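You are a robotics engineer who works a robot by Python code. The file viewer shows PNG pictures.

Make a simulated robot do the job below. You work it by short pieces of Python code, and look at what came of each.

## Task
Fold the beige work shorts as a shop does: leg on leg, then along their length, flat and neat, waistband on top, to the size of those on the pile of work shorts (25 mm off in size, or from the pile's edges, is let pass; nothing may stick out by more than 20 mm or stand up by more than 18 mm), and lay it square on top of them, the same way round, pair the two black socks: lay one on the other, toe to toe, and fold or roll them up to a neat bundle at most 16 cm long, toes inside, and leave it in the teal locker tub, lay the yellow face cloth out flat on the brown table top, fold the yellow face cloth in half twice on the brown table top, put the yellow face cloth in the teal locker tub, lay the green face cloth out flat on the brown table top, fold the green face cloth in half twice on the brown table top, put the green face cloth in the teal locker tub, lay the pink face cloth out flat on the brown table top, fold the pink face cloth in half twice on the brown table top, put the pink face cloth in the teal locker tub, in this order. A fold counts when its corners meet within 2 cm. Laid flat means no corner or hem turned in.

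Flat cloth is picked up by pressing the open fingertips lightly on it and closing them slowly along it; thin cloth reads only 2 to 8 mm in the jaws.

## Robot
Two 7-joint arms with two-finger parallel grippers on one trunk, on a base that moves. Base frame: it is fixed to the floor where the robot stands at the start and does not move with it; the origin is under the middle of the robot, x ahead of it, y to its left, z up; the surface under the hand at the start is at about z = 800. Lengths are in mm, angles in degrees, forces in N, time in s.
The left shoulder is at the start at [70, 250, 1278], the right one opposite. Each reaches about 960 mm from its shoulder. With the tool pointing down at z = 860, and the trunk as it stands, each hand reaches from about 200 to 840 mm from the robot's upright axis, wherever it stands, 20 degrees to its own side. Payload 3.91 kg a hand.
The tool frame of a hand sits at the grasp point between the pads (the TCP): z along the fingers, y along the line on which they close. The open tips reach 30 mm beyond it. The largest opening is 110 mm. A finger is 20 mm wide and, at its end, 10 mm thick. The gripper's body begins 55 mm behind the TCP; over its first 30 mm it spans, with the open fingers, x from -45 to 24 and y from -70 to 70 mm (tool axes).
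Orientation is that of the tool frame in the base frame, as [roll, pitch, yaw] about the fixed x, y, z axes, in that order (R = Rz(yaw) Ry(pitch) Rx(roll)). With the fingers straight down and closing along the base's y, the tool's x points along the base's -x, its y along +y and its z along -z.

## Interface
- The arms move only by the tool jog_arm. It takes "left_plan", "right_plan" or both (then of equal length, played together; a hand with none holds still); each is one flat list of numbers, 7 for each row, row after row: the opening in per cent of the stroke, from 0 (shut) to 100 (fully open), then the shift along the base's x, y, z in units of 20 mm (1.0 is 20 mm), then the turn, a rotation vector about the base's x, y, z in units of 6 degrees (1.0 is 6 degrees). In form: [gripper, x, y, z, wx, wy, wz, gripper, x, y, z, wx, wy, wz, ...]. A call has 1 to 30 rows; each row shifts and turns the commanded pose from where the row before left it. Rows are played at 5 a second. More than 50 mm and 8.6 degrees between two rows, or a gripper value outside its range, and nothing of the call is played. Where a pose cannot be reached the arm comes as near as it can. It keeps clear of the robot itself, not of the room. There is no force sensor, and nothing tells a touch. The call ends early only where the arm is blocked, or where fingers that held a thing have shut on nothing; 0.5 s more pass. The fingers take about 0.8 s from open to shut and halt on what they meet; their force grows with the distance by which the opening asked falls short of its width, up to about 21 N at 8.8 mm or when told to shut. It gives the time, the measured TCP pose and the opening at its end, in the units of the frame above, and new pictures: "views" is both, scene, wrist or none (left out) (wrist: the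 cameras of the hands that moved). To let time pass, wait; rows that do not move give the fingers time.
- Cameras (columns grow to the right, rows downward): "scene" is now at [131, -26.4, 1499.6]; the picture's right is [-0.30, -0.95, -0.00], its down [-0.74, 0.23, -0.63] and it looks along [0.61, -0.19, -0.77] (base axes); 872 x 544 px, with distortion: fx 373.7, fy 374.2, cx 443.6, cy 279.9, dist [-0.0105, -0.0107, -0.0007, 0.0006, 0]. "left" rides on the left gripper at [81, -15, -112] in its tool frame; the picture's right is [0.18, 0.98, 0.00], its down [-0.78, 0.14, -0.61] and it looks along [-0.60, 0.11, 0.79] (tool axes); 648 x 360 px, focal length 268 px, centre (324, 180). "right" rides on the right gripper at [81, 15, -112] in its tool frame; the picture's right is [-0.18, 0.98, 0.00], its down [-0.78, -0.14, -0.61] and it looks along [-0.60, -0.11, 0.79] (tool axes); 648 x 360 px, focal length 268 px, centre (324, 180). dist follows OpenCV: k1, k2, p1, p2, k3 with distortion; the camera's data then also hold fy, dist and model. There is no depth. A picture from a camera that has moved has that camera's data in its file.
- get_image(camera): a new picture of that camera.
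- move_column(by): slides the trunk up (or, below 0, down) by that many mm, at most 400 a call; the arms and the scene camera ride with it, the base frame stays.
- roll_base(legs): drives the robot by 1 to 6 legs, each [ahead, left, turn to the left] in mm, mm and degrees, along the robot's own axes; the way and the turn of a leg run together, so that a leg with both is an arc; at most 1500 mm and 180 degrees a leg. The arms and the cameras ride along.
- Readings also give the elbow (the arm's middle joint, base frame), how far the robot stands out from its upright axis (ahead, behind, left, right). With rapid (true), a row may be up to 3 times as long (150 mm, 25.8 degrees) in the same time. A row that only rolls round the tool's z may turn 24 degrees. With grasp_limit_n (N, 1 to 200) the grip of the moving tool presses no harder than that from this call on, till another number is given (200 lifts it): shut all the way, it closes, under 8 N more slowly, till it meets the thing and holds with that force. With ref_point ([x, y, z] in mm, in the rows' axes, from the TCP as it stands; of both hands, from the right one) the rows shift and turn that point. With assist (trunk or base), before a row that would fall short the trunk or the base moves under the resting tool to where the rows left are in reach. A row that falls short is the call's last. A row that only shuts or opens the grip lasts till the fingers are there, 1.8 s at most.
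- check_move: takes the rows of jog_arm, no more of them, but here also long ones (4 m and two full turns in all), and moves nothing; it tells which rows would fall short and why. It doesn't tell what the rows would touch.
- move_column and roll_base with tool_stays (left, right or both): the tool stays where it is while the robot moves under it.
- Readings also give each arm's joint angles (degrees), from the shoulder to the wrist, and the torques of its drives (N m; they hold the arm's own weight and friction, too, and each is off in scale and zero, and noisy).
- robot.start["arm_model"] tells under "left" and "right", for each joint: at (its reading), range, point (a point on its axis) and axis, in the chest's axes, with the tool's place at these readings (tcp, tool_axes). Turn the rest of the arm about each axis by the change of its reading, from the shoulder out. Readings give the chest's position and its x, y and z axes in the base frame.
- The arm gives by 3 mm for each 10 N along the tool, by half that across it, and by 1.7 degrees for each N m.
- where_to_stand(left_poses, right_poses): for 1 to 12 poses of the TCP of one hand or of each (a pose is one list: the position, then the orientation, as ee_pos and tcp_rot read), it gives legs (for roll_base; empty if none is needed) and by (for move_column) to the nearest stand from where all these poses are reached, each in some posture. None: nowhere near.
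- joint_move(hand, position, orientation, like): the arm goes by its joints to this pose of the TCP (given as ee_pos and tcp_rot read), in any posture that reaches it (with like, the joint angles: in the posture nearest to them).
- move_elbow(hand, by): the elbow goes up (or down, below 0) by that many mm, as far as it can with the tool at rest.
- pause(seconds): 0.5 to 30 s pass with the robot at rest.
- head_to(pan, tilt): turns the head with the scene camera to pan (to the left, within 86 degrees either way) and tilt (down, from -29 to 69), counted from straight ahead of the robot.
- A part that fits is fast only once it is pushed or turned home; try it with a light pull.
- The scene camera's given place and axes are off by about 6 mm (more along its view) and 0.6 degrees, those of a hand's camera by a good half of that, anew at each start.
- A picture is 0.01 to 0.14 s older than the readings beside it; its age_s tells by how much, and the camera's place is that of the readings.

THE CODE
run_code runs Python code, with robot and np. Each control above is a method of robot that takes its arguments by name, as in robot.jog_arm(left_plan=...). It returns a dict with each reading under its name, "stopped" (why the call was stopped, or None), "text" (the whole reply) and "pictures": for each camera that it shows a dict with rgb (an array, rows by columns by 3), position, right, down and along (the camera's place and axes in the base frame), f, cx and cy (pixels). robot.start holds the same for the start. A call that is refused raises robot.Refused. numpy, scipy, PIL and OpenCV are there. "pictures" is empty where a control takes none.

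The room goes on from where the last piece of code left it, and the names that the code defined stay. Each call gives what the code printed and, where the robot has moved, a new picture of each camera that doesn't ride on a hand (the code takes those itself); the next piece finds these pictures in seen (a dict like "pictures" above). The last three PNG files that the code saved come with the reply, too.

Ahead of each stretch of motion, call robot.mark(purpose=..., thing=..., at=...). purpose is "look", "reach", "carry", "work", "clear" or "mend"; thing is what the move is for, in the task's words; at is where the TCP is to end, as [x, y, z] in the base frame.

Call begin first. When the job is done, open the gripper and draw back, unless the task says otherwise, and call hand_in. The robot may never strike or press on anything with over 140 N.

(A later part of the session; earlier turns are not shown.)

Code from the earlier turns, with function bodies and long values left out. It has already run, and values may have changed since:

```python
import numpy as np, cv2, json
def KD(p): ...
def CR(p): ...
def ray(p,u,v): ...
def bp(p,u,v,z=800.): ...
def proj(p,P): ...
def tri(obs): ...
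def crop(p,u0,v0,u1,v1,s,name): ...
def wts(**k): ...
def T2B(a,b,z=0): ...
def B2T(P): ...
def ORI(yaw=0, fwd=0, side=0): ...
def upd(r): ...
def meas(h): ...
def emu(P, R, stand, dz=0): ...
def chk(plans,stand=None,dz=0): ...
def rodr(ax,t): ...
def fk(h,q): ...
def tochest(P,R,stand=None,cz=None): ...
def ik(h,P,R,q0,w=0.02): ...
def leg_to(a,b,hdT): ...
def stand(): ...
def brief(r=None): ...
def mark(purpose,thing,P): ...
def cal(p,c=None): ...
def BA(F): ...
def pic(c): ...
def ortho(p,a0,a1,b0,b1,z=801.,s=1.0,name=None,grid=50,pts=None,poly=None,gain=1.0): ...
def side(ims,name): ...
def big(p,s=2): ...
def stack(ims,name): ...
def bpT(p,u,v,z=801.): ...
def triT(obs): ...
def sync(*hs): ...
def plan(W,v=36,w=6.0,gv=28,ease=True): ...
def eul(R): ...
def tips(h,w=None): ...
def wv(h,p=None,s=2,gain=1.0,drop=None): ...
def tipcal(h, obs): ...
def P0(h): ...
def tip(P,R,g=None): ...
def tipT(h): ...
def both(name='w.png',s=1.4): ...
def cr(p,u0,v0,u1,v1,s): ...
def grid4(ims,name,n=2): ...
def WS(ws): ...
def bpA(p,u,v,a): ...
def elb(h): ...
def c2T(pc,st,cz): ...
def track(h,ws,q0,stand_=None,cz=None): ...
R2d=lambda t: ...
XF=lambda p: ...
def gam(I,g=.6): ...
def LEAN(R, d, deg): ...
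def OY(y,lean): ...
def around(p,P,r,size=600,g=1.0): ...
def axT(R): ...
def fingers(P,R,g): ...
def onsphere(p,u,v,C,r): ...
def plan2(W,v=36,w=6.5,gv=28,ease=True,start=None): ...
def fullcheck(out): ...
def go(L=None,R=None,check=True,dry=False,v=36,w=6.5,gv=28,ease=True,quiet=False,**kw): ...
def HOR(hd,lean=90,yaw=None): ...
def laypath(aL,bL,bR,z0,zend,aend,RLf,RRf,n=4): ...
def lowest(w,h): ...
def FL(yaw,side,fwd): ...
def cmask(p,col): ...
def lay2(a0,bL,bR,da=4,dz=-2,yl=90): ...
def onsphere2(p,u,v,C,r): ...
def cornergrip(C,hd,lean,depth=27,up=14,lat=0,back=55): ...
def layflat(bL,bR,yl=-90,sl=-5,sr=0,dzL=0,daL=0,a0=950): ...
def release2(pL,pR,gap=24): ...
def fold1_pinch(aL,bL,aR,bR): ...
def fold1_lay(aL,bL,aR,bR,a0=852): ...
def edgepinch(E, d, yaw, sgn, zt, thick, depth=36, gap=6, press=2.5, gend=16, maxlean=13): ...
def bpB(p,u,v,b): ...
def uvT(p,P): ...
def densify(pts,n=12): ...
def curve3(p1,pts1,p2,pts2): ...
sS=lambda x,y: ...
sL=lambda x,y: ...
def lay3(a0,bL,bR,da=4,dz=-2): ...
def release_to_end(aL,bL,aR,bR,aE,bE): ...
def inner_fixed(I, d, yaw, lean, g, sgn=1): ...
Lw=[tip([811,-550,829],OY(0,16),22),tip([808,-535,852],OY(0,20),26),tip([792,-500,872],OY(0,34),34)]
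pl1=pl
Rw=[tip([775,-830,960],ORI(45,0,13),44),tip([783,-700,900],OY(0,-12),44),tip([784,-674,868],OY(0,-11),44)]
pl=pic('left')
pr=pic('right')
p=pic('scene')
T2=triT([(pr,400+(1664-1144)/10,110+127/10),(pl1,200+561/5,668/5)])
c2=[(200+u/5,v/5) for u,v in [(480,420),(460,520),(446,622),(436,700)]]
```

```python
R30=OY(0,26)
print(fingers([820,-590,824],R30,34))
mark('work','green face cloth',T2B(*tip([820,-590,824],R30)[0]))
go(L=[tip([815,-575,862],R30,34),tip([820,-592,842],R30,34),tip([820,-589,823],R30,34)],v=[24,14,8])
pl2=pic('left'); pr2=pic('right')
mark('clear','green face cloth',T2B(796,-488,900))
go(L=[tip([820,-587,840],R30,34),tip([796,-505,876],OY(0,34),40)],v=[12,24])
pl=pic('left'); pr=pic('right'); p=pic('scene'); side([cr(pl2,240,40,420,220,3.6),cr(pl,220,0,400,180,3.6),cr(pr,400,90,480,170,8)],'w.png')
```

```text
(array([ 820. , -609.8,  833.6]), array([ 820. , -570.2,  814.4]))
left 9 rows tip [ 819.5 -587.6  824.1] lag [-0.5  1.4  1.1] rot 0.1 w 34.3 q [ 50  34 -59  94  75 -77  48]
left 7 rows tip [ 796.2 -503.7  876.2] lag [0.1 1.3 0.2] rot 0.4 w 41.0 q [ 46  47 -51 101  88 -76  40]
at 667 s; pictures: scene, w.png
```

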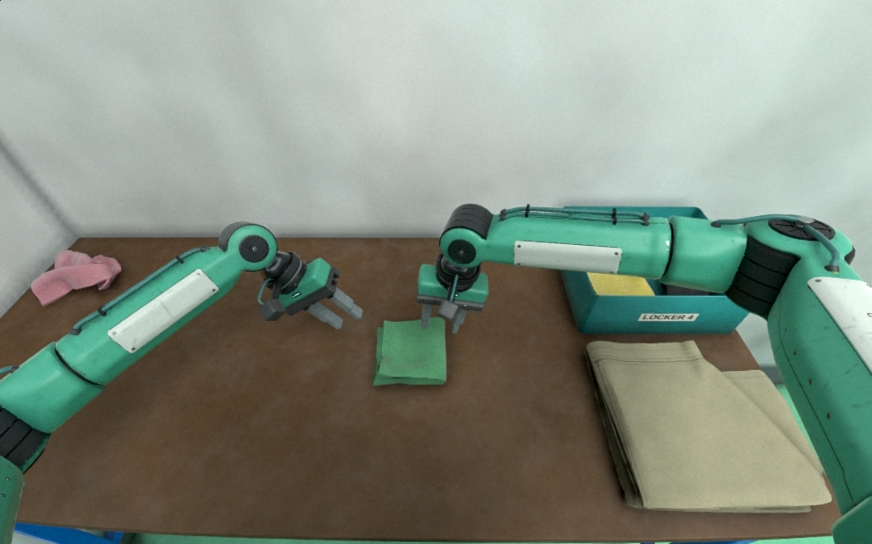

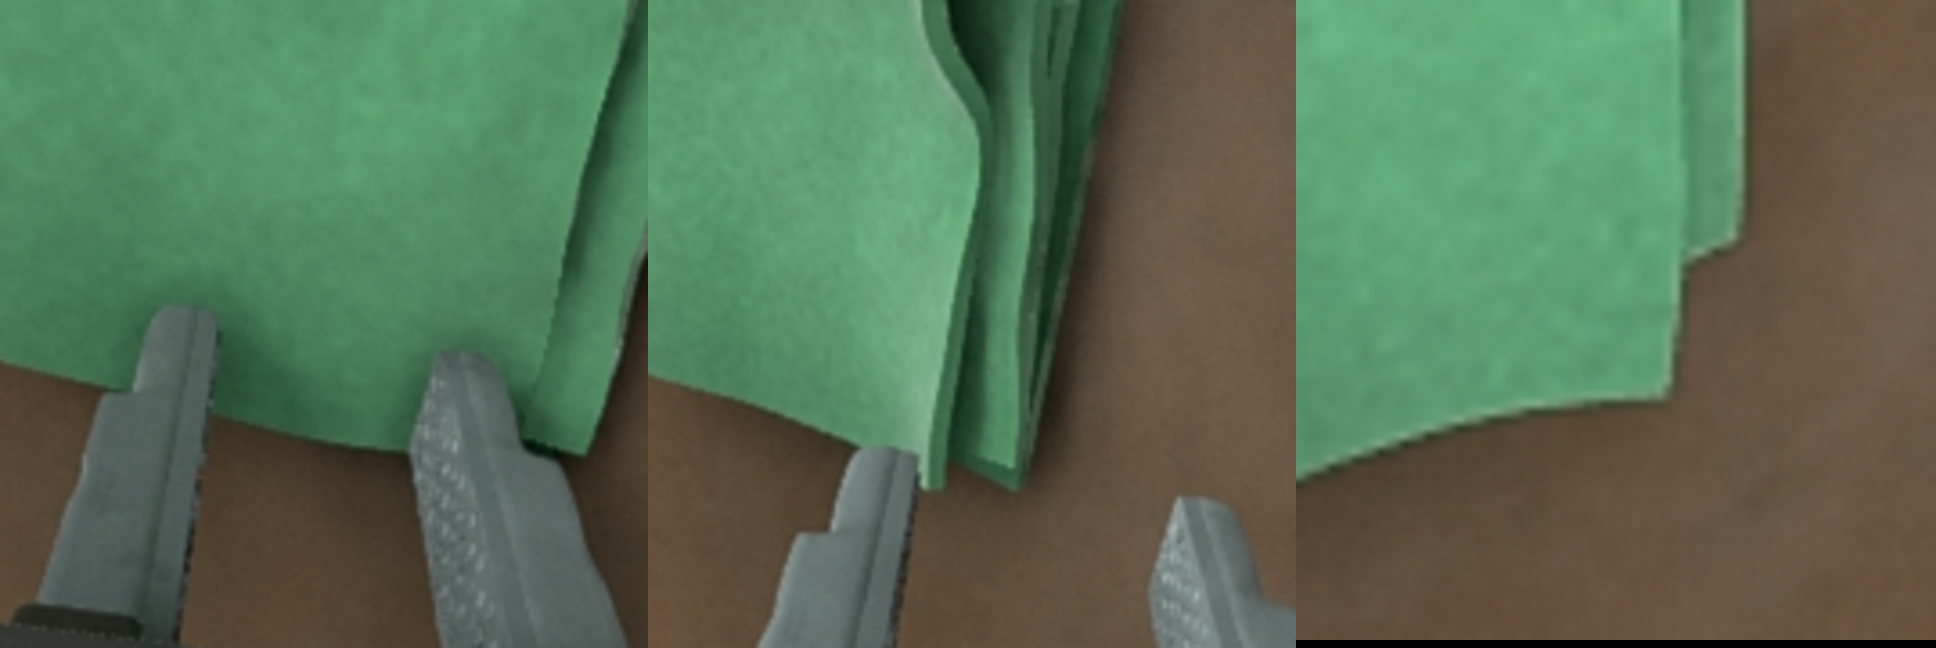

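```python
T1=triT([(pr,400+(1671-1296)/8,90+398/8),(pl,220+(924-648)/3.6,489/3.6)]);T2=triT([(pr,400+(1741-1296)/8,90+238/8),(pl,220+(1018-648)/3.6,468/3.6)])
print(T1,T2,np.linalg.norm((T1[0]-T2[0])[:2]),bpT(pl,220+(1020-648)/3.6,491/3.6,804))
```

```text
(array([ 832.4, -562.3,  825.5]), array([1.1, 1.1])) (array([ 824.5, -546. ,  810.3]), array([1., 1.])) 18.1135308540328 [ 835.1 -547.8  804. ]
at 667 s; pictures: none, as the robot has not moved
```

```python
aP=786
W=edgepinch([aP,-686.5],[0,1],0,+1,799.5,10,depth=36,gap=8,press=1.5,gend=14,maxlean=22)
W=[([w_[0][0],w_[0][1]+d,w_[0][2]],w_[1],w_[2]) for w_,d in zip(W,(0,1.5,3))]
for w_ in W: print(np.round(w_[0],1),w_[2],fingers(*w_))
mark('reach','green face cloth',T2B(*tip(*W[2])[0]))
go(R=[tip([aP,W[0][0][1]-1,826],W[0][1],44),tip(*W[0])],v=[18,8])
pl2=pic('left'); pr2=pic('right')
go(R=[tip(*W[1]),tip(*W[2]),(None,None,0)],v=6,gv=5,ease=False)
pl=pic('left'); pr=pic('right'); p=pic('scene'); side([cr(pr2,220,0,540,230,3),cr(pr,220,0,540,230,3)],'w.png'); side([cr(pl,150,0,400,180,4),cr(p,350,290,470,400,7)],'c.png')
```

```text
[ 786.  -672.5  802.9] 44 (array([ 786., -699.,  798.]), array([ 786. , -646. ,  807.8]))
[ 786.  -663.5  802.8] 29.0 (array([ 786. , -682.4,  798. ]), array([ 786. , -644.6,  807.7]))
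[ 786.  -654.5  802.5] 14 (array([ 786. , -665.6,  798. ]), array([ 786. , -643.4,  807. ]))
right 7 rows tip [ 786.3 -671.1  804.9] lag [0.3 1.3 2. ] rot 0.3 w 44.9 q [ 75  20 -97  91  79 -68  72]
right 7 rows tip [ 787.2 -654.2  807. ] lag [1.1 0.2 4.5] rot 0.3 w 12.1 q [ 71  24 -94  92  80 -59  68]
at 671 s; pictures: scene, w.png, c.png
```

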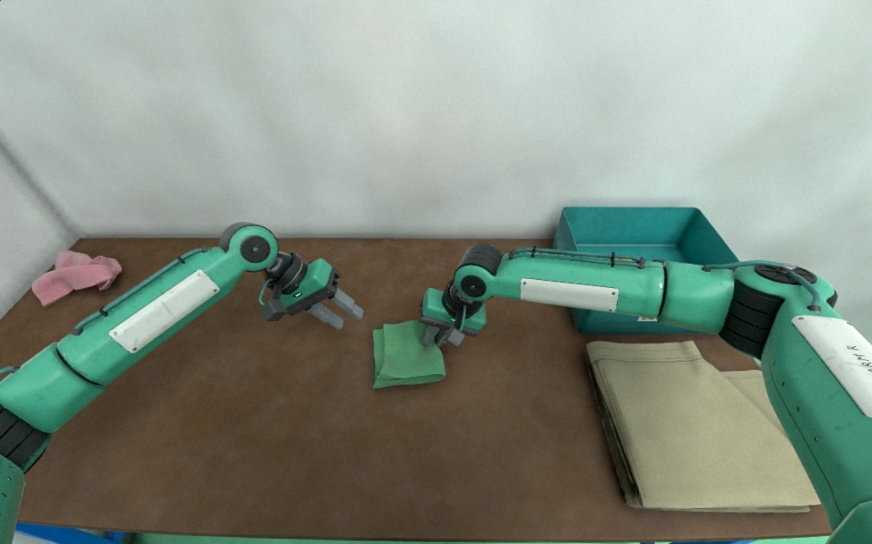

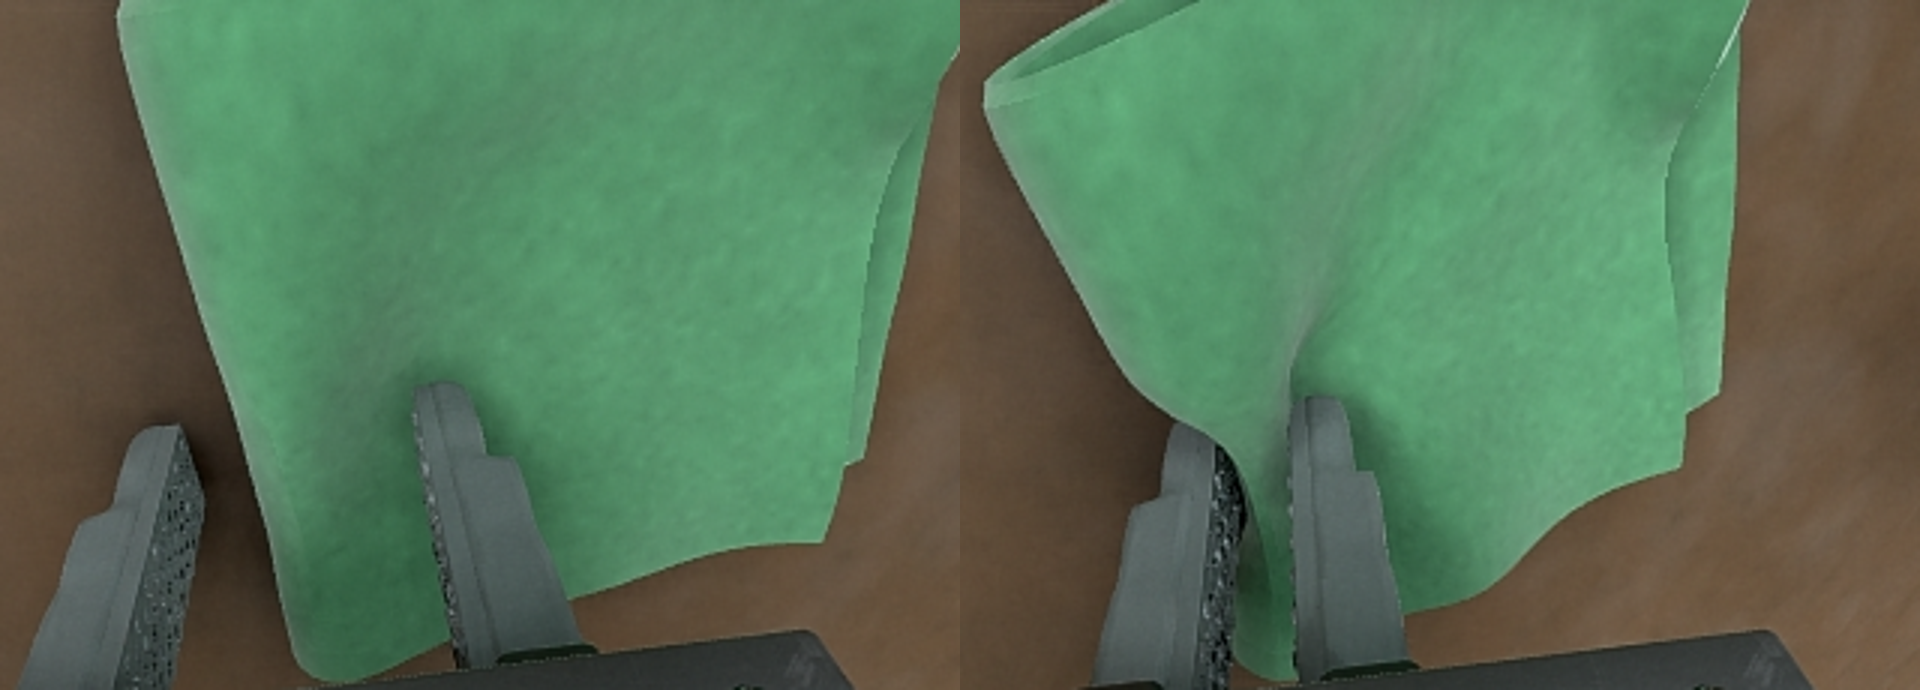

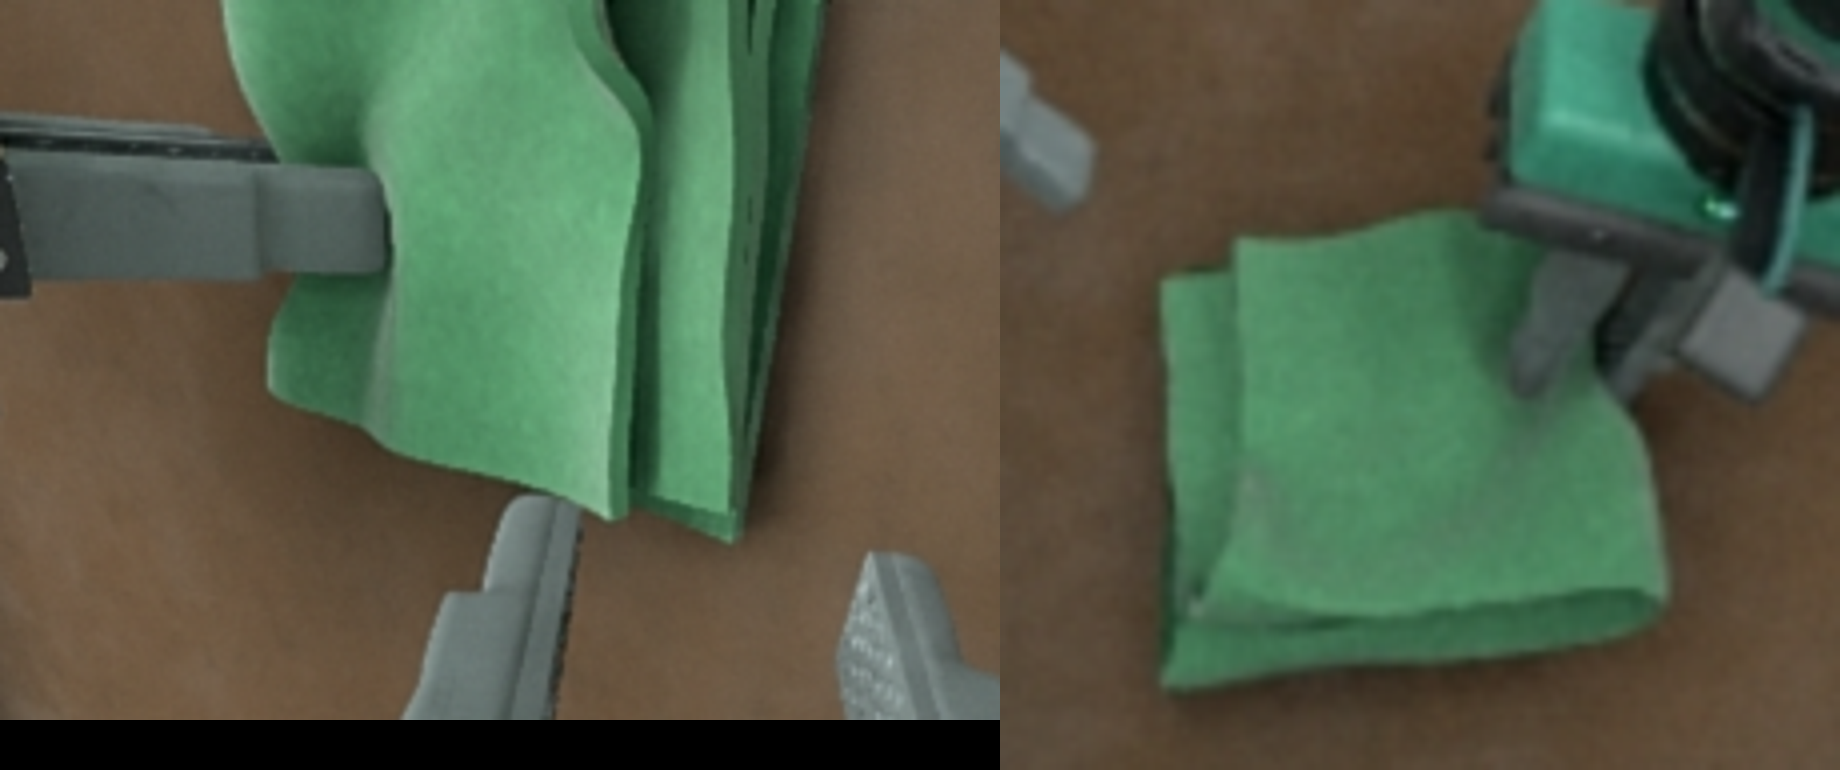

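```python
Rw=[tip([786,-648,850],OY(0,-22)),tip([788,-638,928],OY(0,-20)),tip([830,-730,1035],OY(0,-20)),tip([925,-915,1088],OY(0,-22)),tip([966,-1022,1072],OY(0,-25)),tip([970,-1036,1000],OY(0,-29))]
mark('carry','green face cloth',T2B(*Rw[-1][0]))
go(R=Rw,v=[14,20,32,36,28,16])
pr=pic('right'); p=pic('scene'); side([cr(pr,160,0,460,240,3.4),cr(p,540,150,720,320,4.8)],'w.png')
```

```text
right 30 rows tip [  970.5 -1034.8   999.2] lag [ 0.5  1.3 -0.7] rot 0.2 w 9.8 q [ 82  42 -74  54 108 -89  11]
at 678 s; pictures: scene, w.png
```

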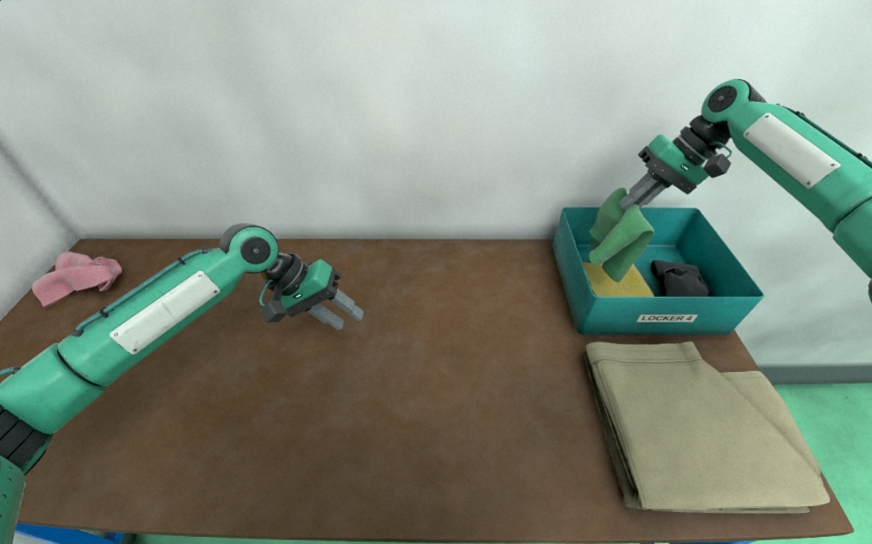

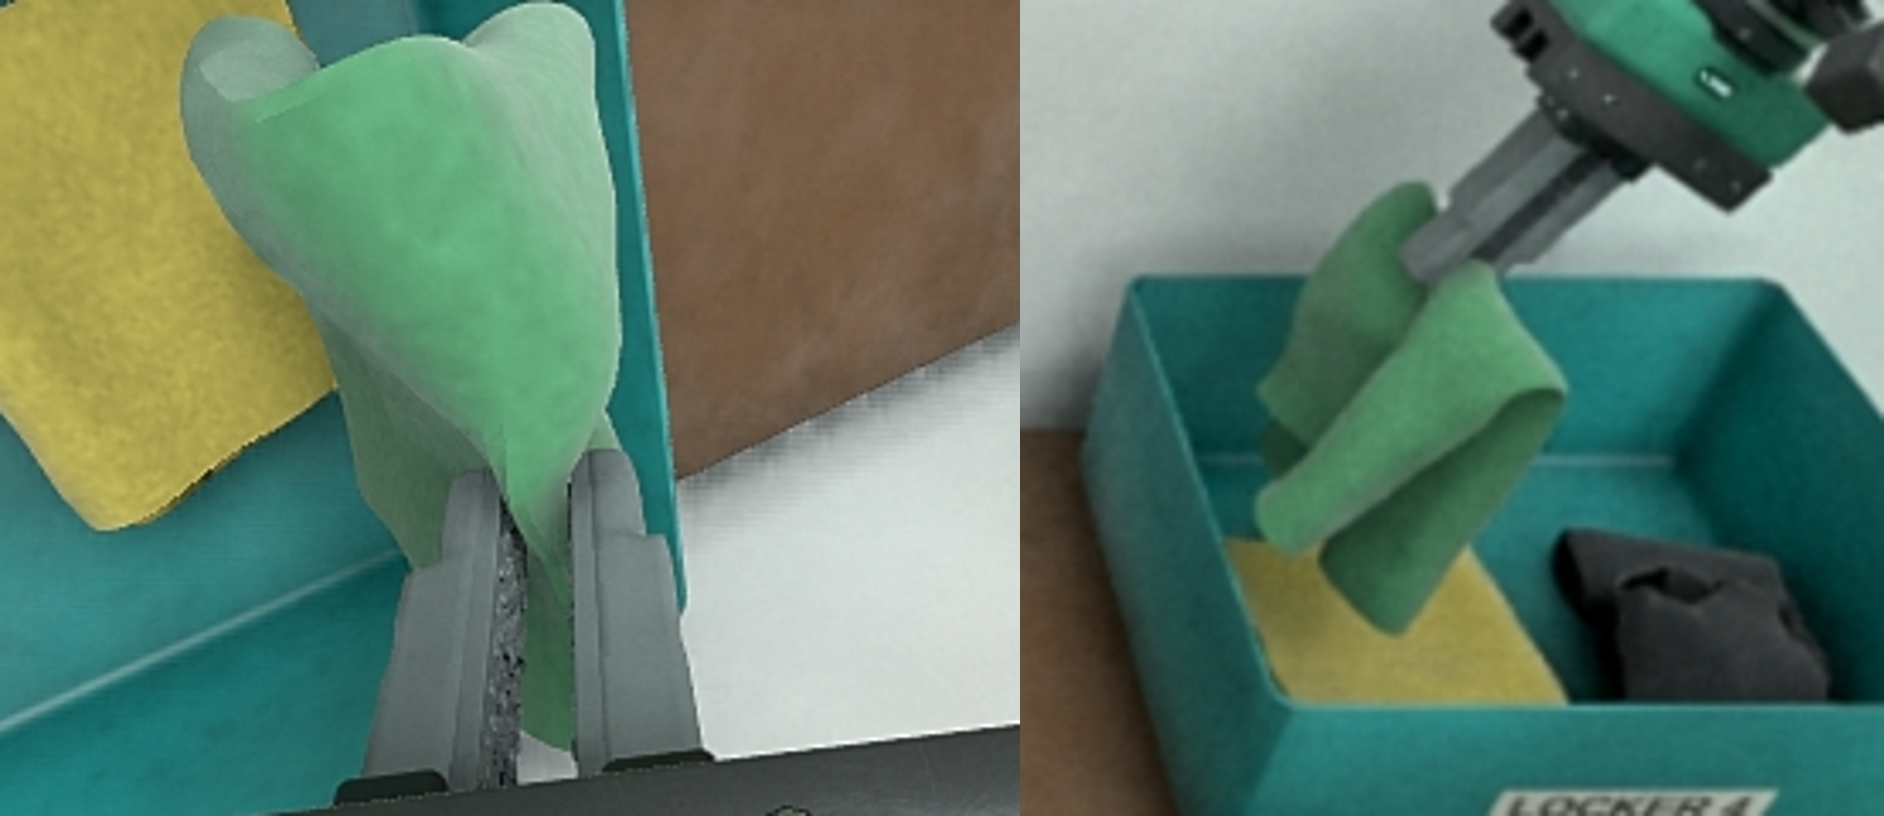

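```python
def S(u,v): return (p,540+(u-1020)/4.8,150+v/4.8)
def Rr(u,v): return (pr,160+u/3.4,v/3.4)
print('Bnear',triT([S(1395,634),Rr(225,20)]),'Tnear',triT([S(1290,555),Rr(545,5)]),'spine near',triT([S(1563,392),Rr(245,110)]))
print('Bfar?',triT([S(1262,455),Rr(415,570)]),'T1?',triT([S(1258,392),Rr(620,455)]))
big(pr,2.4).save('c.png')
```

```text
Bnear (array([  893.5, -1037.7,   877.2]), array([0.1, 0.1])) Tnear (array([ 901.2, -980.8,  919.3]), array([2.7, 2.7])) spine near (array([  900. , -1063. ,  1002.6]), array([1., 1.]))
Bfar? (array([ 1065.4, -1033.7,   837.7]), array([7.5, 7.5])) T1? (array([ 999.3, -989.2,  931.6]), array([7.1, 7.1]))
at 678 s; pictures: c.png
```

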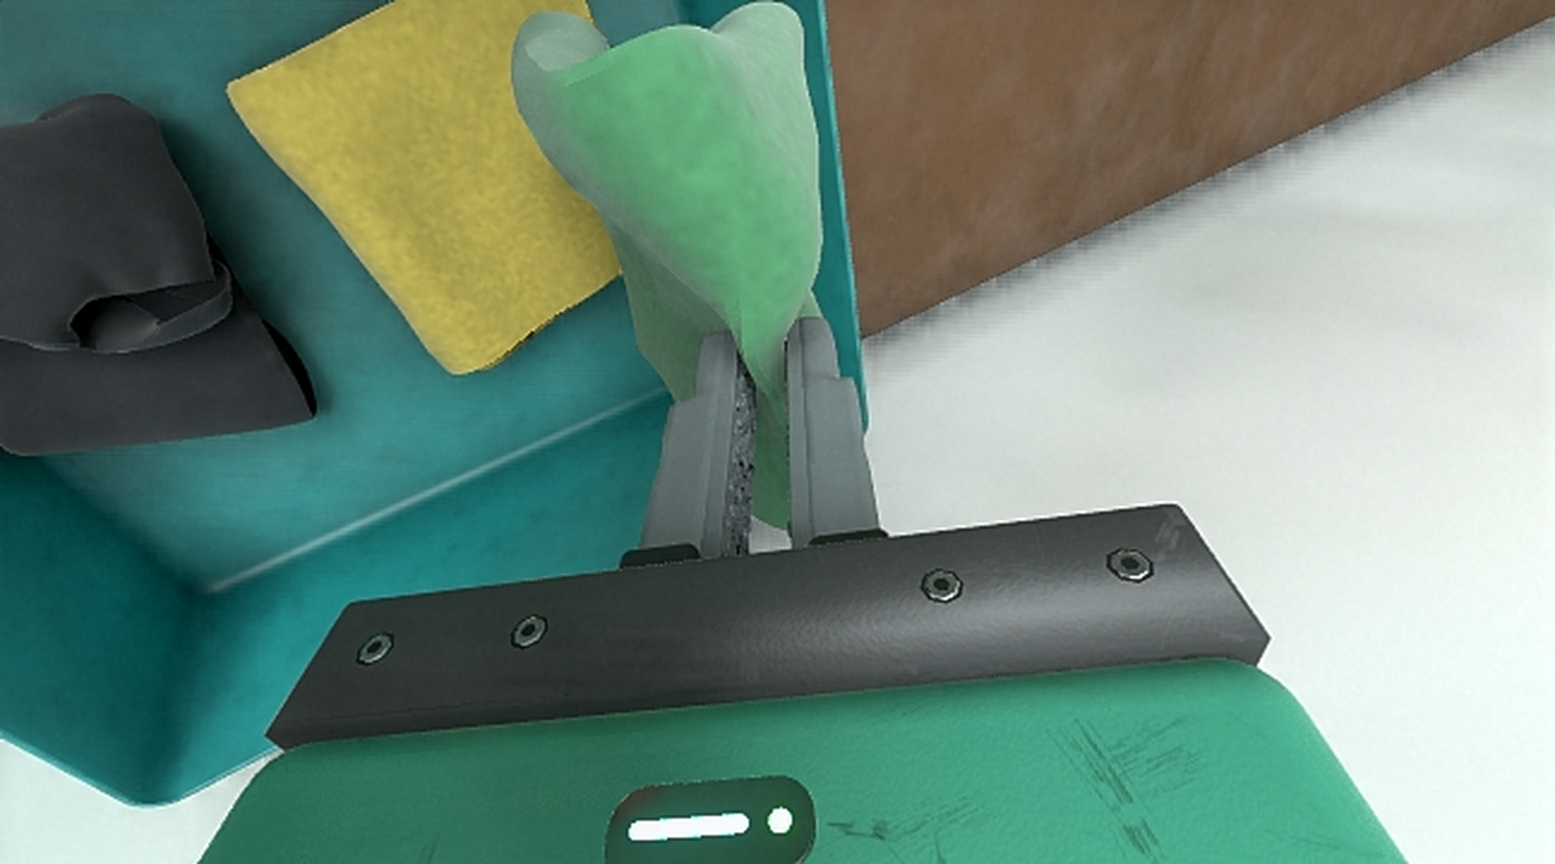

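```python
Rw=[tip([964,b,z],OY(0,-l)) for b,z,l in [(-1028,976,29),(-1007,962,29),(-1006,951,30),(-1038,946,34),(-1076,928,36),(-1103,897,32),(-1118,862,23),(-1120,841,16)]]
mark('carry','green face cloth',T2B(*Rw[-1][0]))
go(R=Rw,v=[14,10,8,12,15,15,14,9])
pr=pic('right'); p=pic('scene'); side([cr(pr,160,0,520,240,3.2),cr(p,555,195,715,320,5)],'w.png')
```

```text
right 23 rows tip [  964.5 -1118.2   840.7] lag [ 0.5  1.8 -0.2] rot 0.1 w 9.4 q [ 74  41 -80  46  98 -80   1]
at 683 s; pictures: scene, w.png
```

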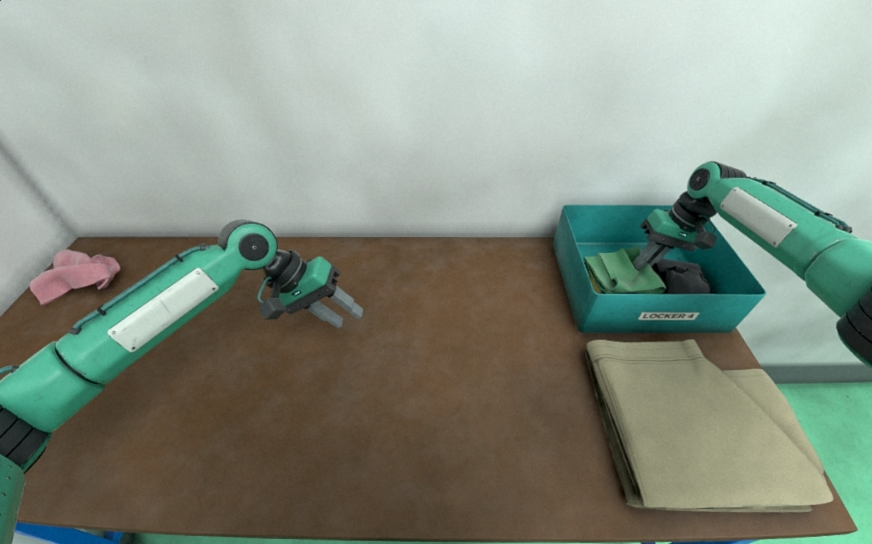

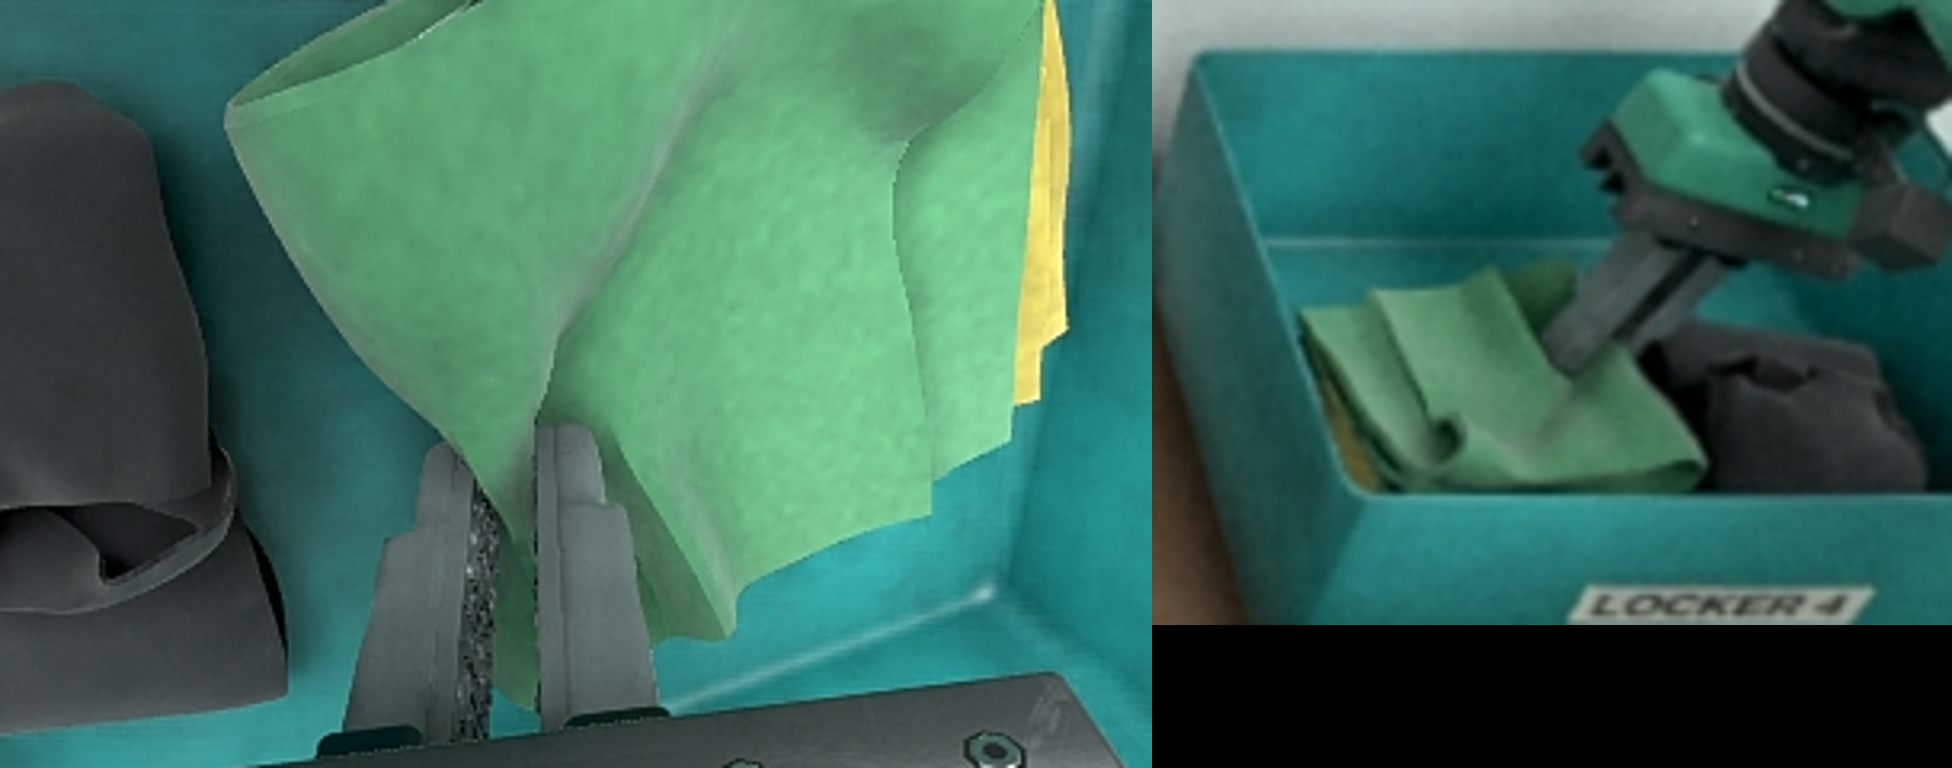

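```python
pr0=pr
Rw=[tip([964,-1119,846],OY(0,-16),26),tip([964,-1126,880],OY(0,-13),30),tip([985,-1085,905],OY(0,-7),34)]
mark('clear','green face cloth',T2B(*Rw[-1][0]))
go(R=Rw,v=[6,14,22],gv=7)
pr=pic('right'); p=pic('scene'); side([cr(pr,160,0,520,240,3.2),cr(p,555,195,715,320,5)],'w.png'); ortho(pr,870,1090,-1190,-950,z=838,s=5,grid=20,name='o.png')
```

```text
right 11 rows tip [  985.  -1083.4   904.8] lag [-0.1  1.7 -0.2] rot 0.2 w 33.1 q [ 81  38 -83  51  90 -85  12]
at 691 s; pictures: scene, w.png, o.png
```

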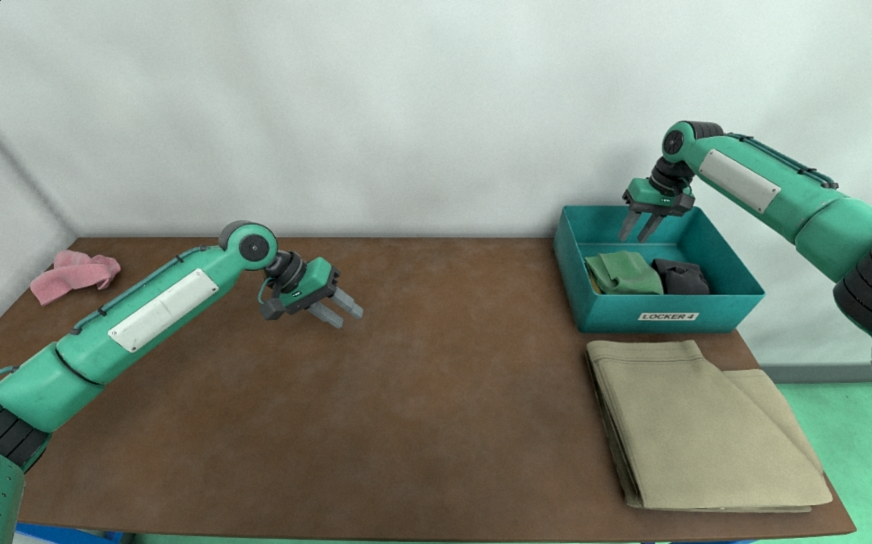

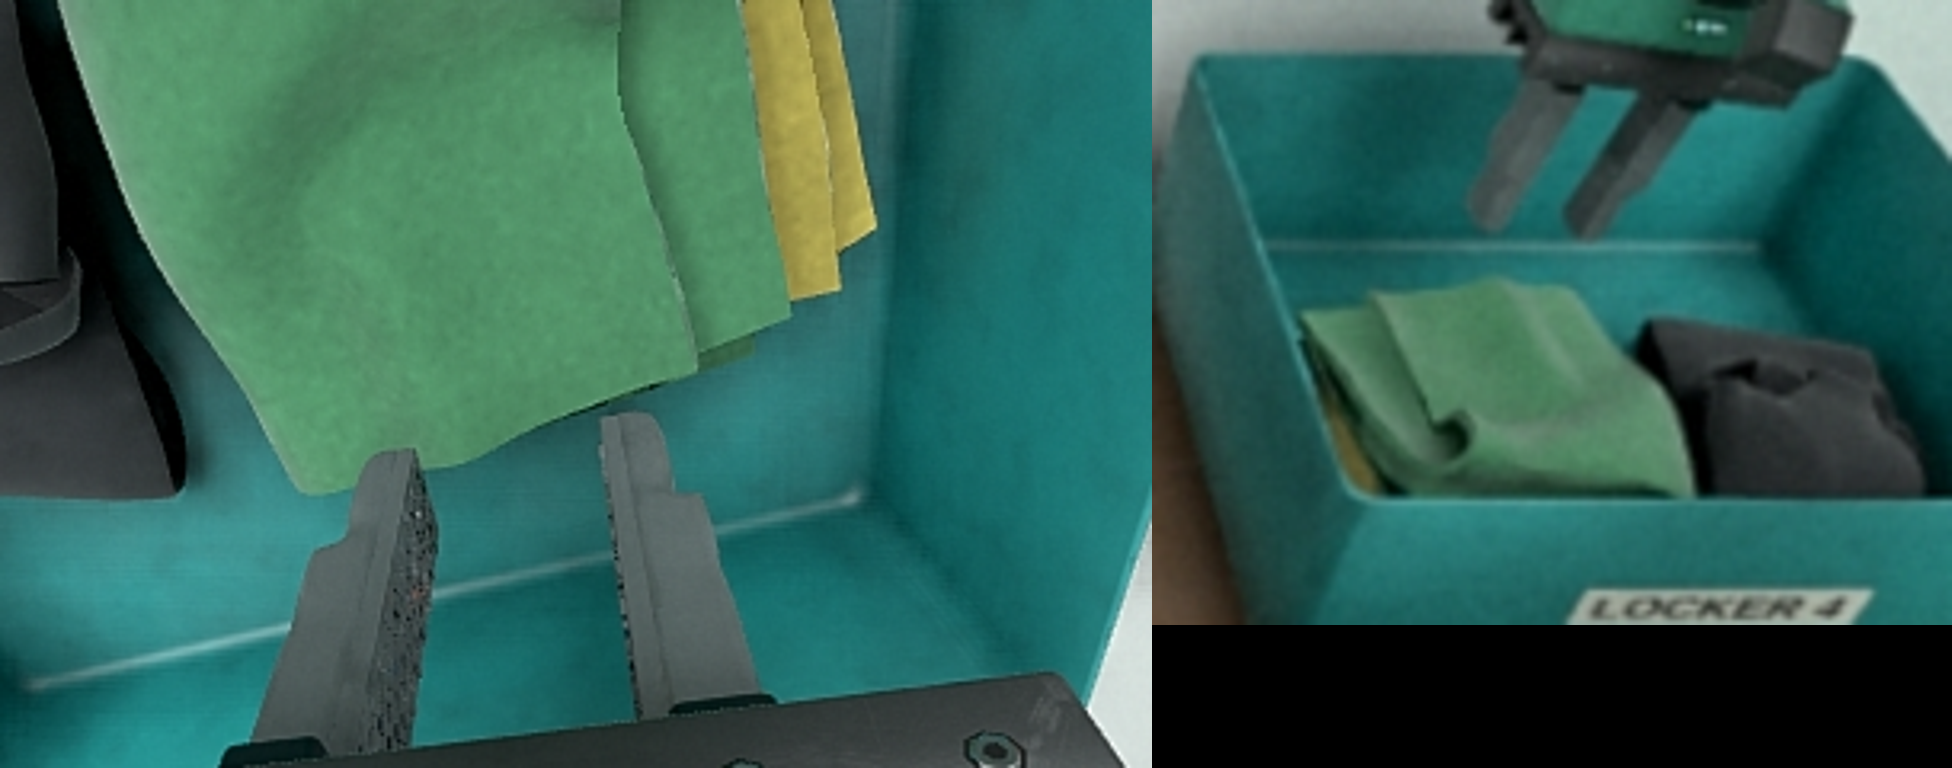

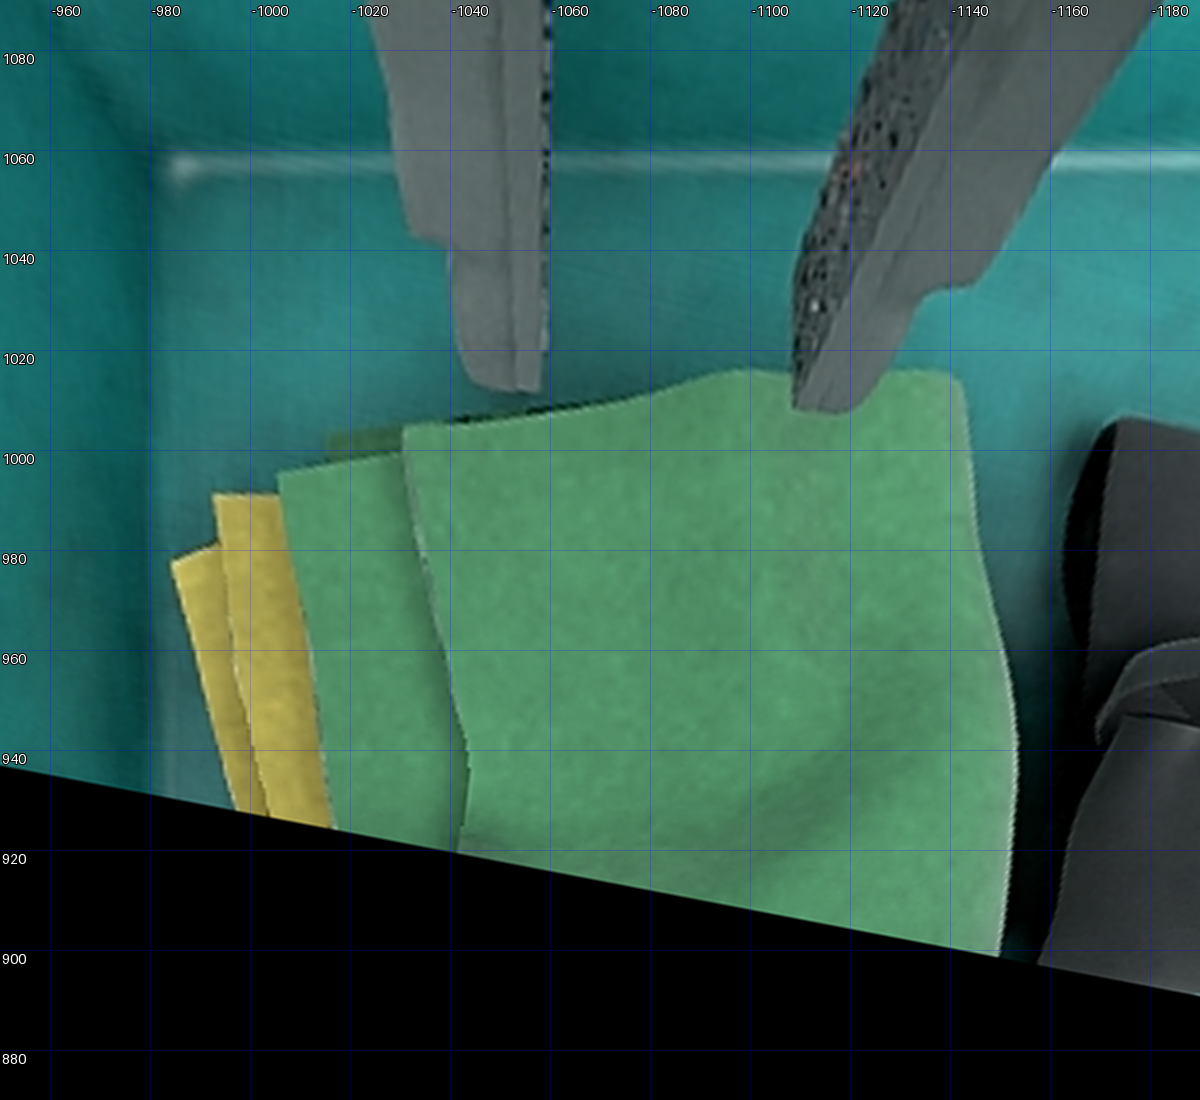

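```python
pr1=pr
Rw=[tip([988,-1044,872],OY(0,0),34)]
mark('mend','green face cloth',T2B(*Rw[-1][0]))
go(R=Rw,v=20)
pr=pic('right'); cr(pr,220,0,460,200,6).save('w.png')
```

```text
right 4 rows tip [  988.1 -1042.6   871.6] lag [ 0.1  1.4 -0.4] rot 0.1 w 33.1 q [ 81  34 -88  53  86 -82  19]
at 692 s; pictures: scene, w.png
```

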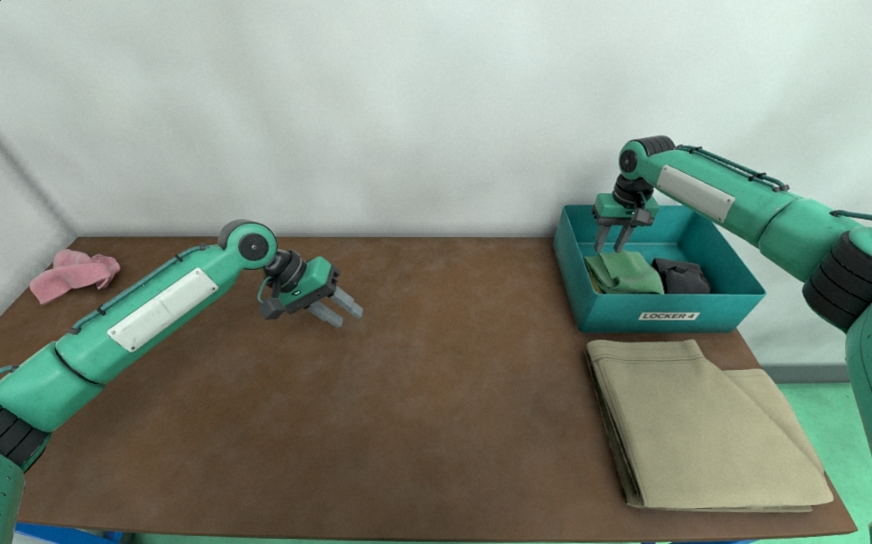

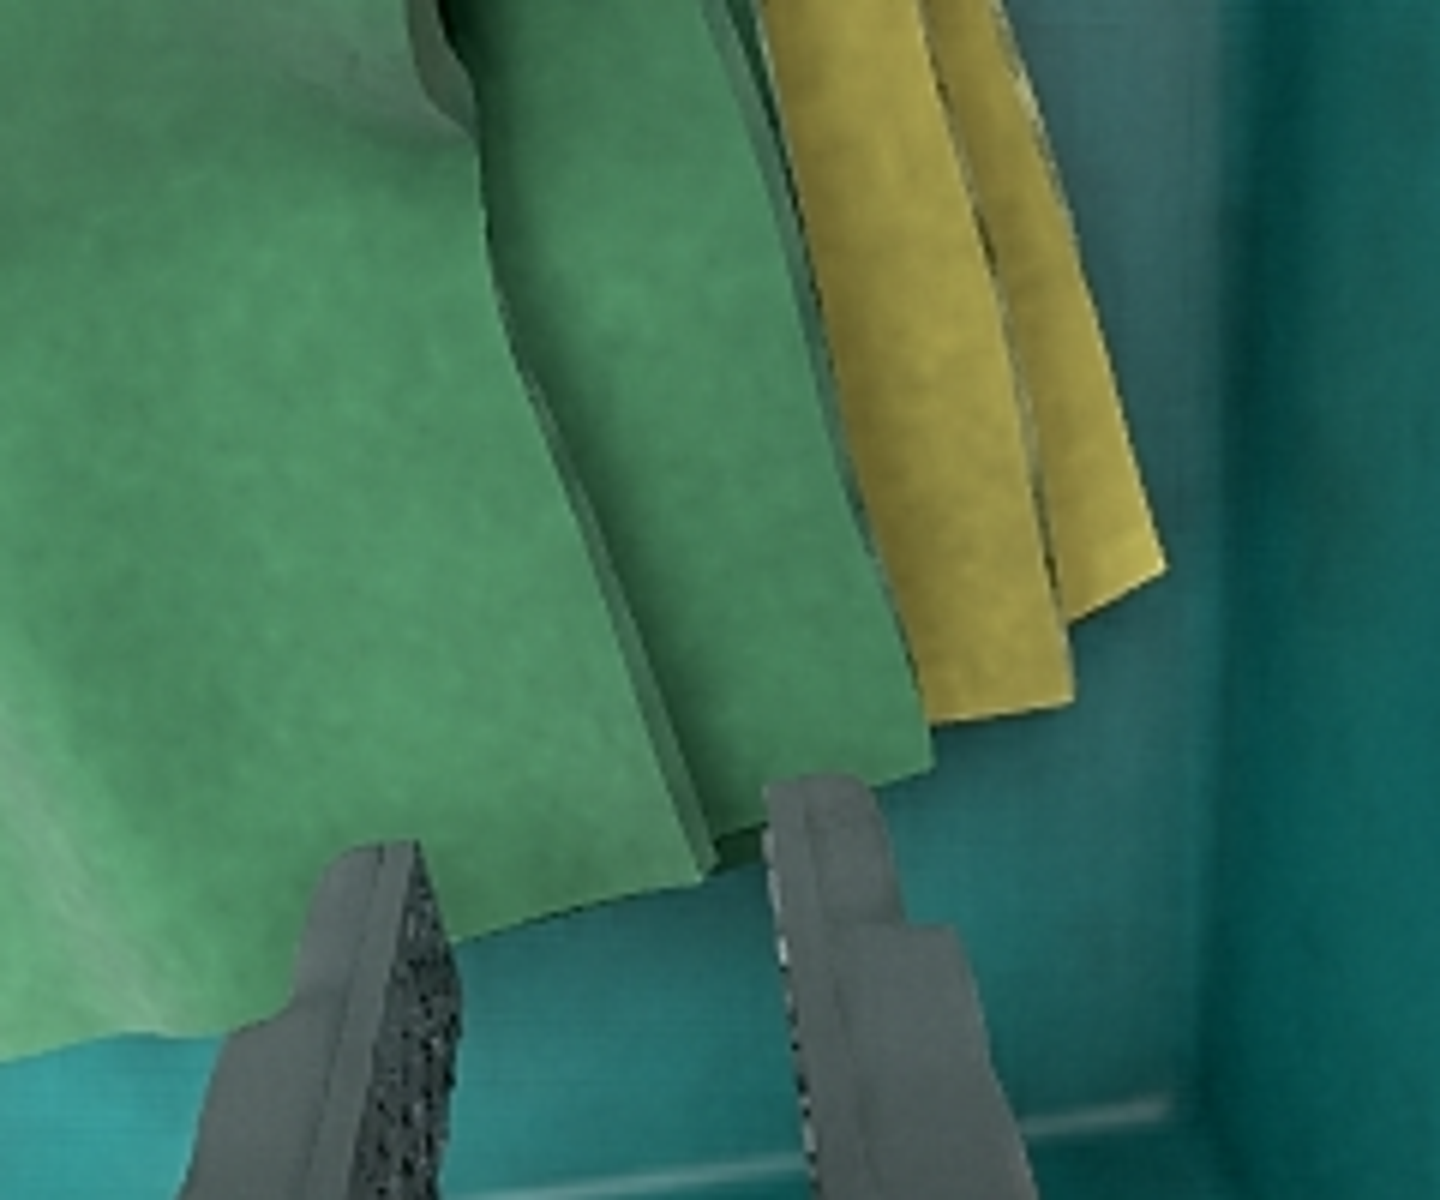

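```python
def A(u,v): return (pr1,160+u/3.2,v/3.2)
def B(u,v): return (pr,220+u/6,v/6)
print('gT1',triT([A(695,372),B(703,883)]),'gT2',triT([A(791,317),B(934,768)]))
y1=triT([A(841,291),B(1074,701)]);y2=triT([A(877,228),B(1168,569)]);print('yT1',y1,'yT2',y2,np.linalg.norm((y1[0]-y2[0])[:2]))
print('gB1',[bpT(*A(753,356),z) for z in (822,826)])
c2=[(160+u/3.2,v/3.2) for u,v in [(695,372),(680,300),(658,220),(635,150),(620,95)]]
for r in curve3(pr,[(220+u/6,v/6) for u,v in [(665,785),(620,660),(570,510)]],pr1,c2): print(r)
```

```text
gT1 (array([  998.9, -1034.4,   851.6]), array([1.1, 1.1])) gT2 (array([  995.3, -1006. ,   840.3]), array([1., 1.]))
yT1 (array([ 998.2, -986.2,  824.2]), array([0.7, 0.7])) yT2 (array([ 987.3, -972.3,  814. ]), array([0.9, 0.9])) 17.664087862100452
gB1 [array([ 1011.6, -1010.5,   822. ]), array([ 1009.6, -1011.8,   826. ])]
(array([  986.4, -1036.4,   852.4]), array([0.2, 0.2]))
(array([  972. , -1038.5,   851.9]), array([0.2, 0.2]))
(array([  956.9, -1040.9,   848. ]), array([0.1, 0.1]))
at 692 s; pictures: none, as the robot has not moved
```

```python
V=OY(0,-5)
mark('mend','green face cloth',T2B(987,-1058,872))
go(R=[tip([987,-1046,854],V,34),tip([987,-1046,842.5],V,34)],v=[12,7])
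pr2=pic('right')
go(R=[tip([987,-1051,842],V,24),tip([987,-1056,841.5],V,14),(None,None,0)],v=6,gv=5,ease=False)
pr=pic('right'); side([cr(pr2,220,0,460,230,4),cr(pr,220,0,460,230,4)],'w.png')
```

```text
right 6 rows tip [  986.9 -1044.1   842.5] lag [-0.1  1.9  0. ] rot 0.1 w 33.1 q [ 77  34 -86  50  89 -80  15]
right 5 rows tip [  987.1 -1054.2   840.7] lag [ 0.3  1.8 -0.8] rot 0.3 w 4.3 q [ 77  35 -85  49  89 -80  13]
at 700 s; pictures: scene, w.png
```

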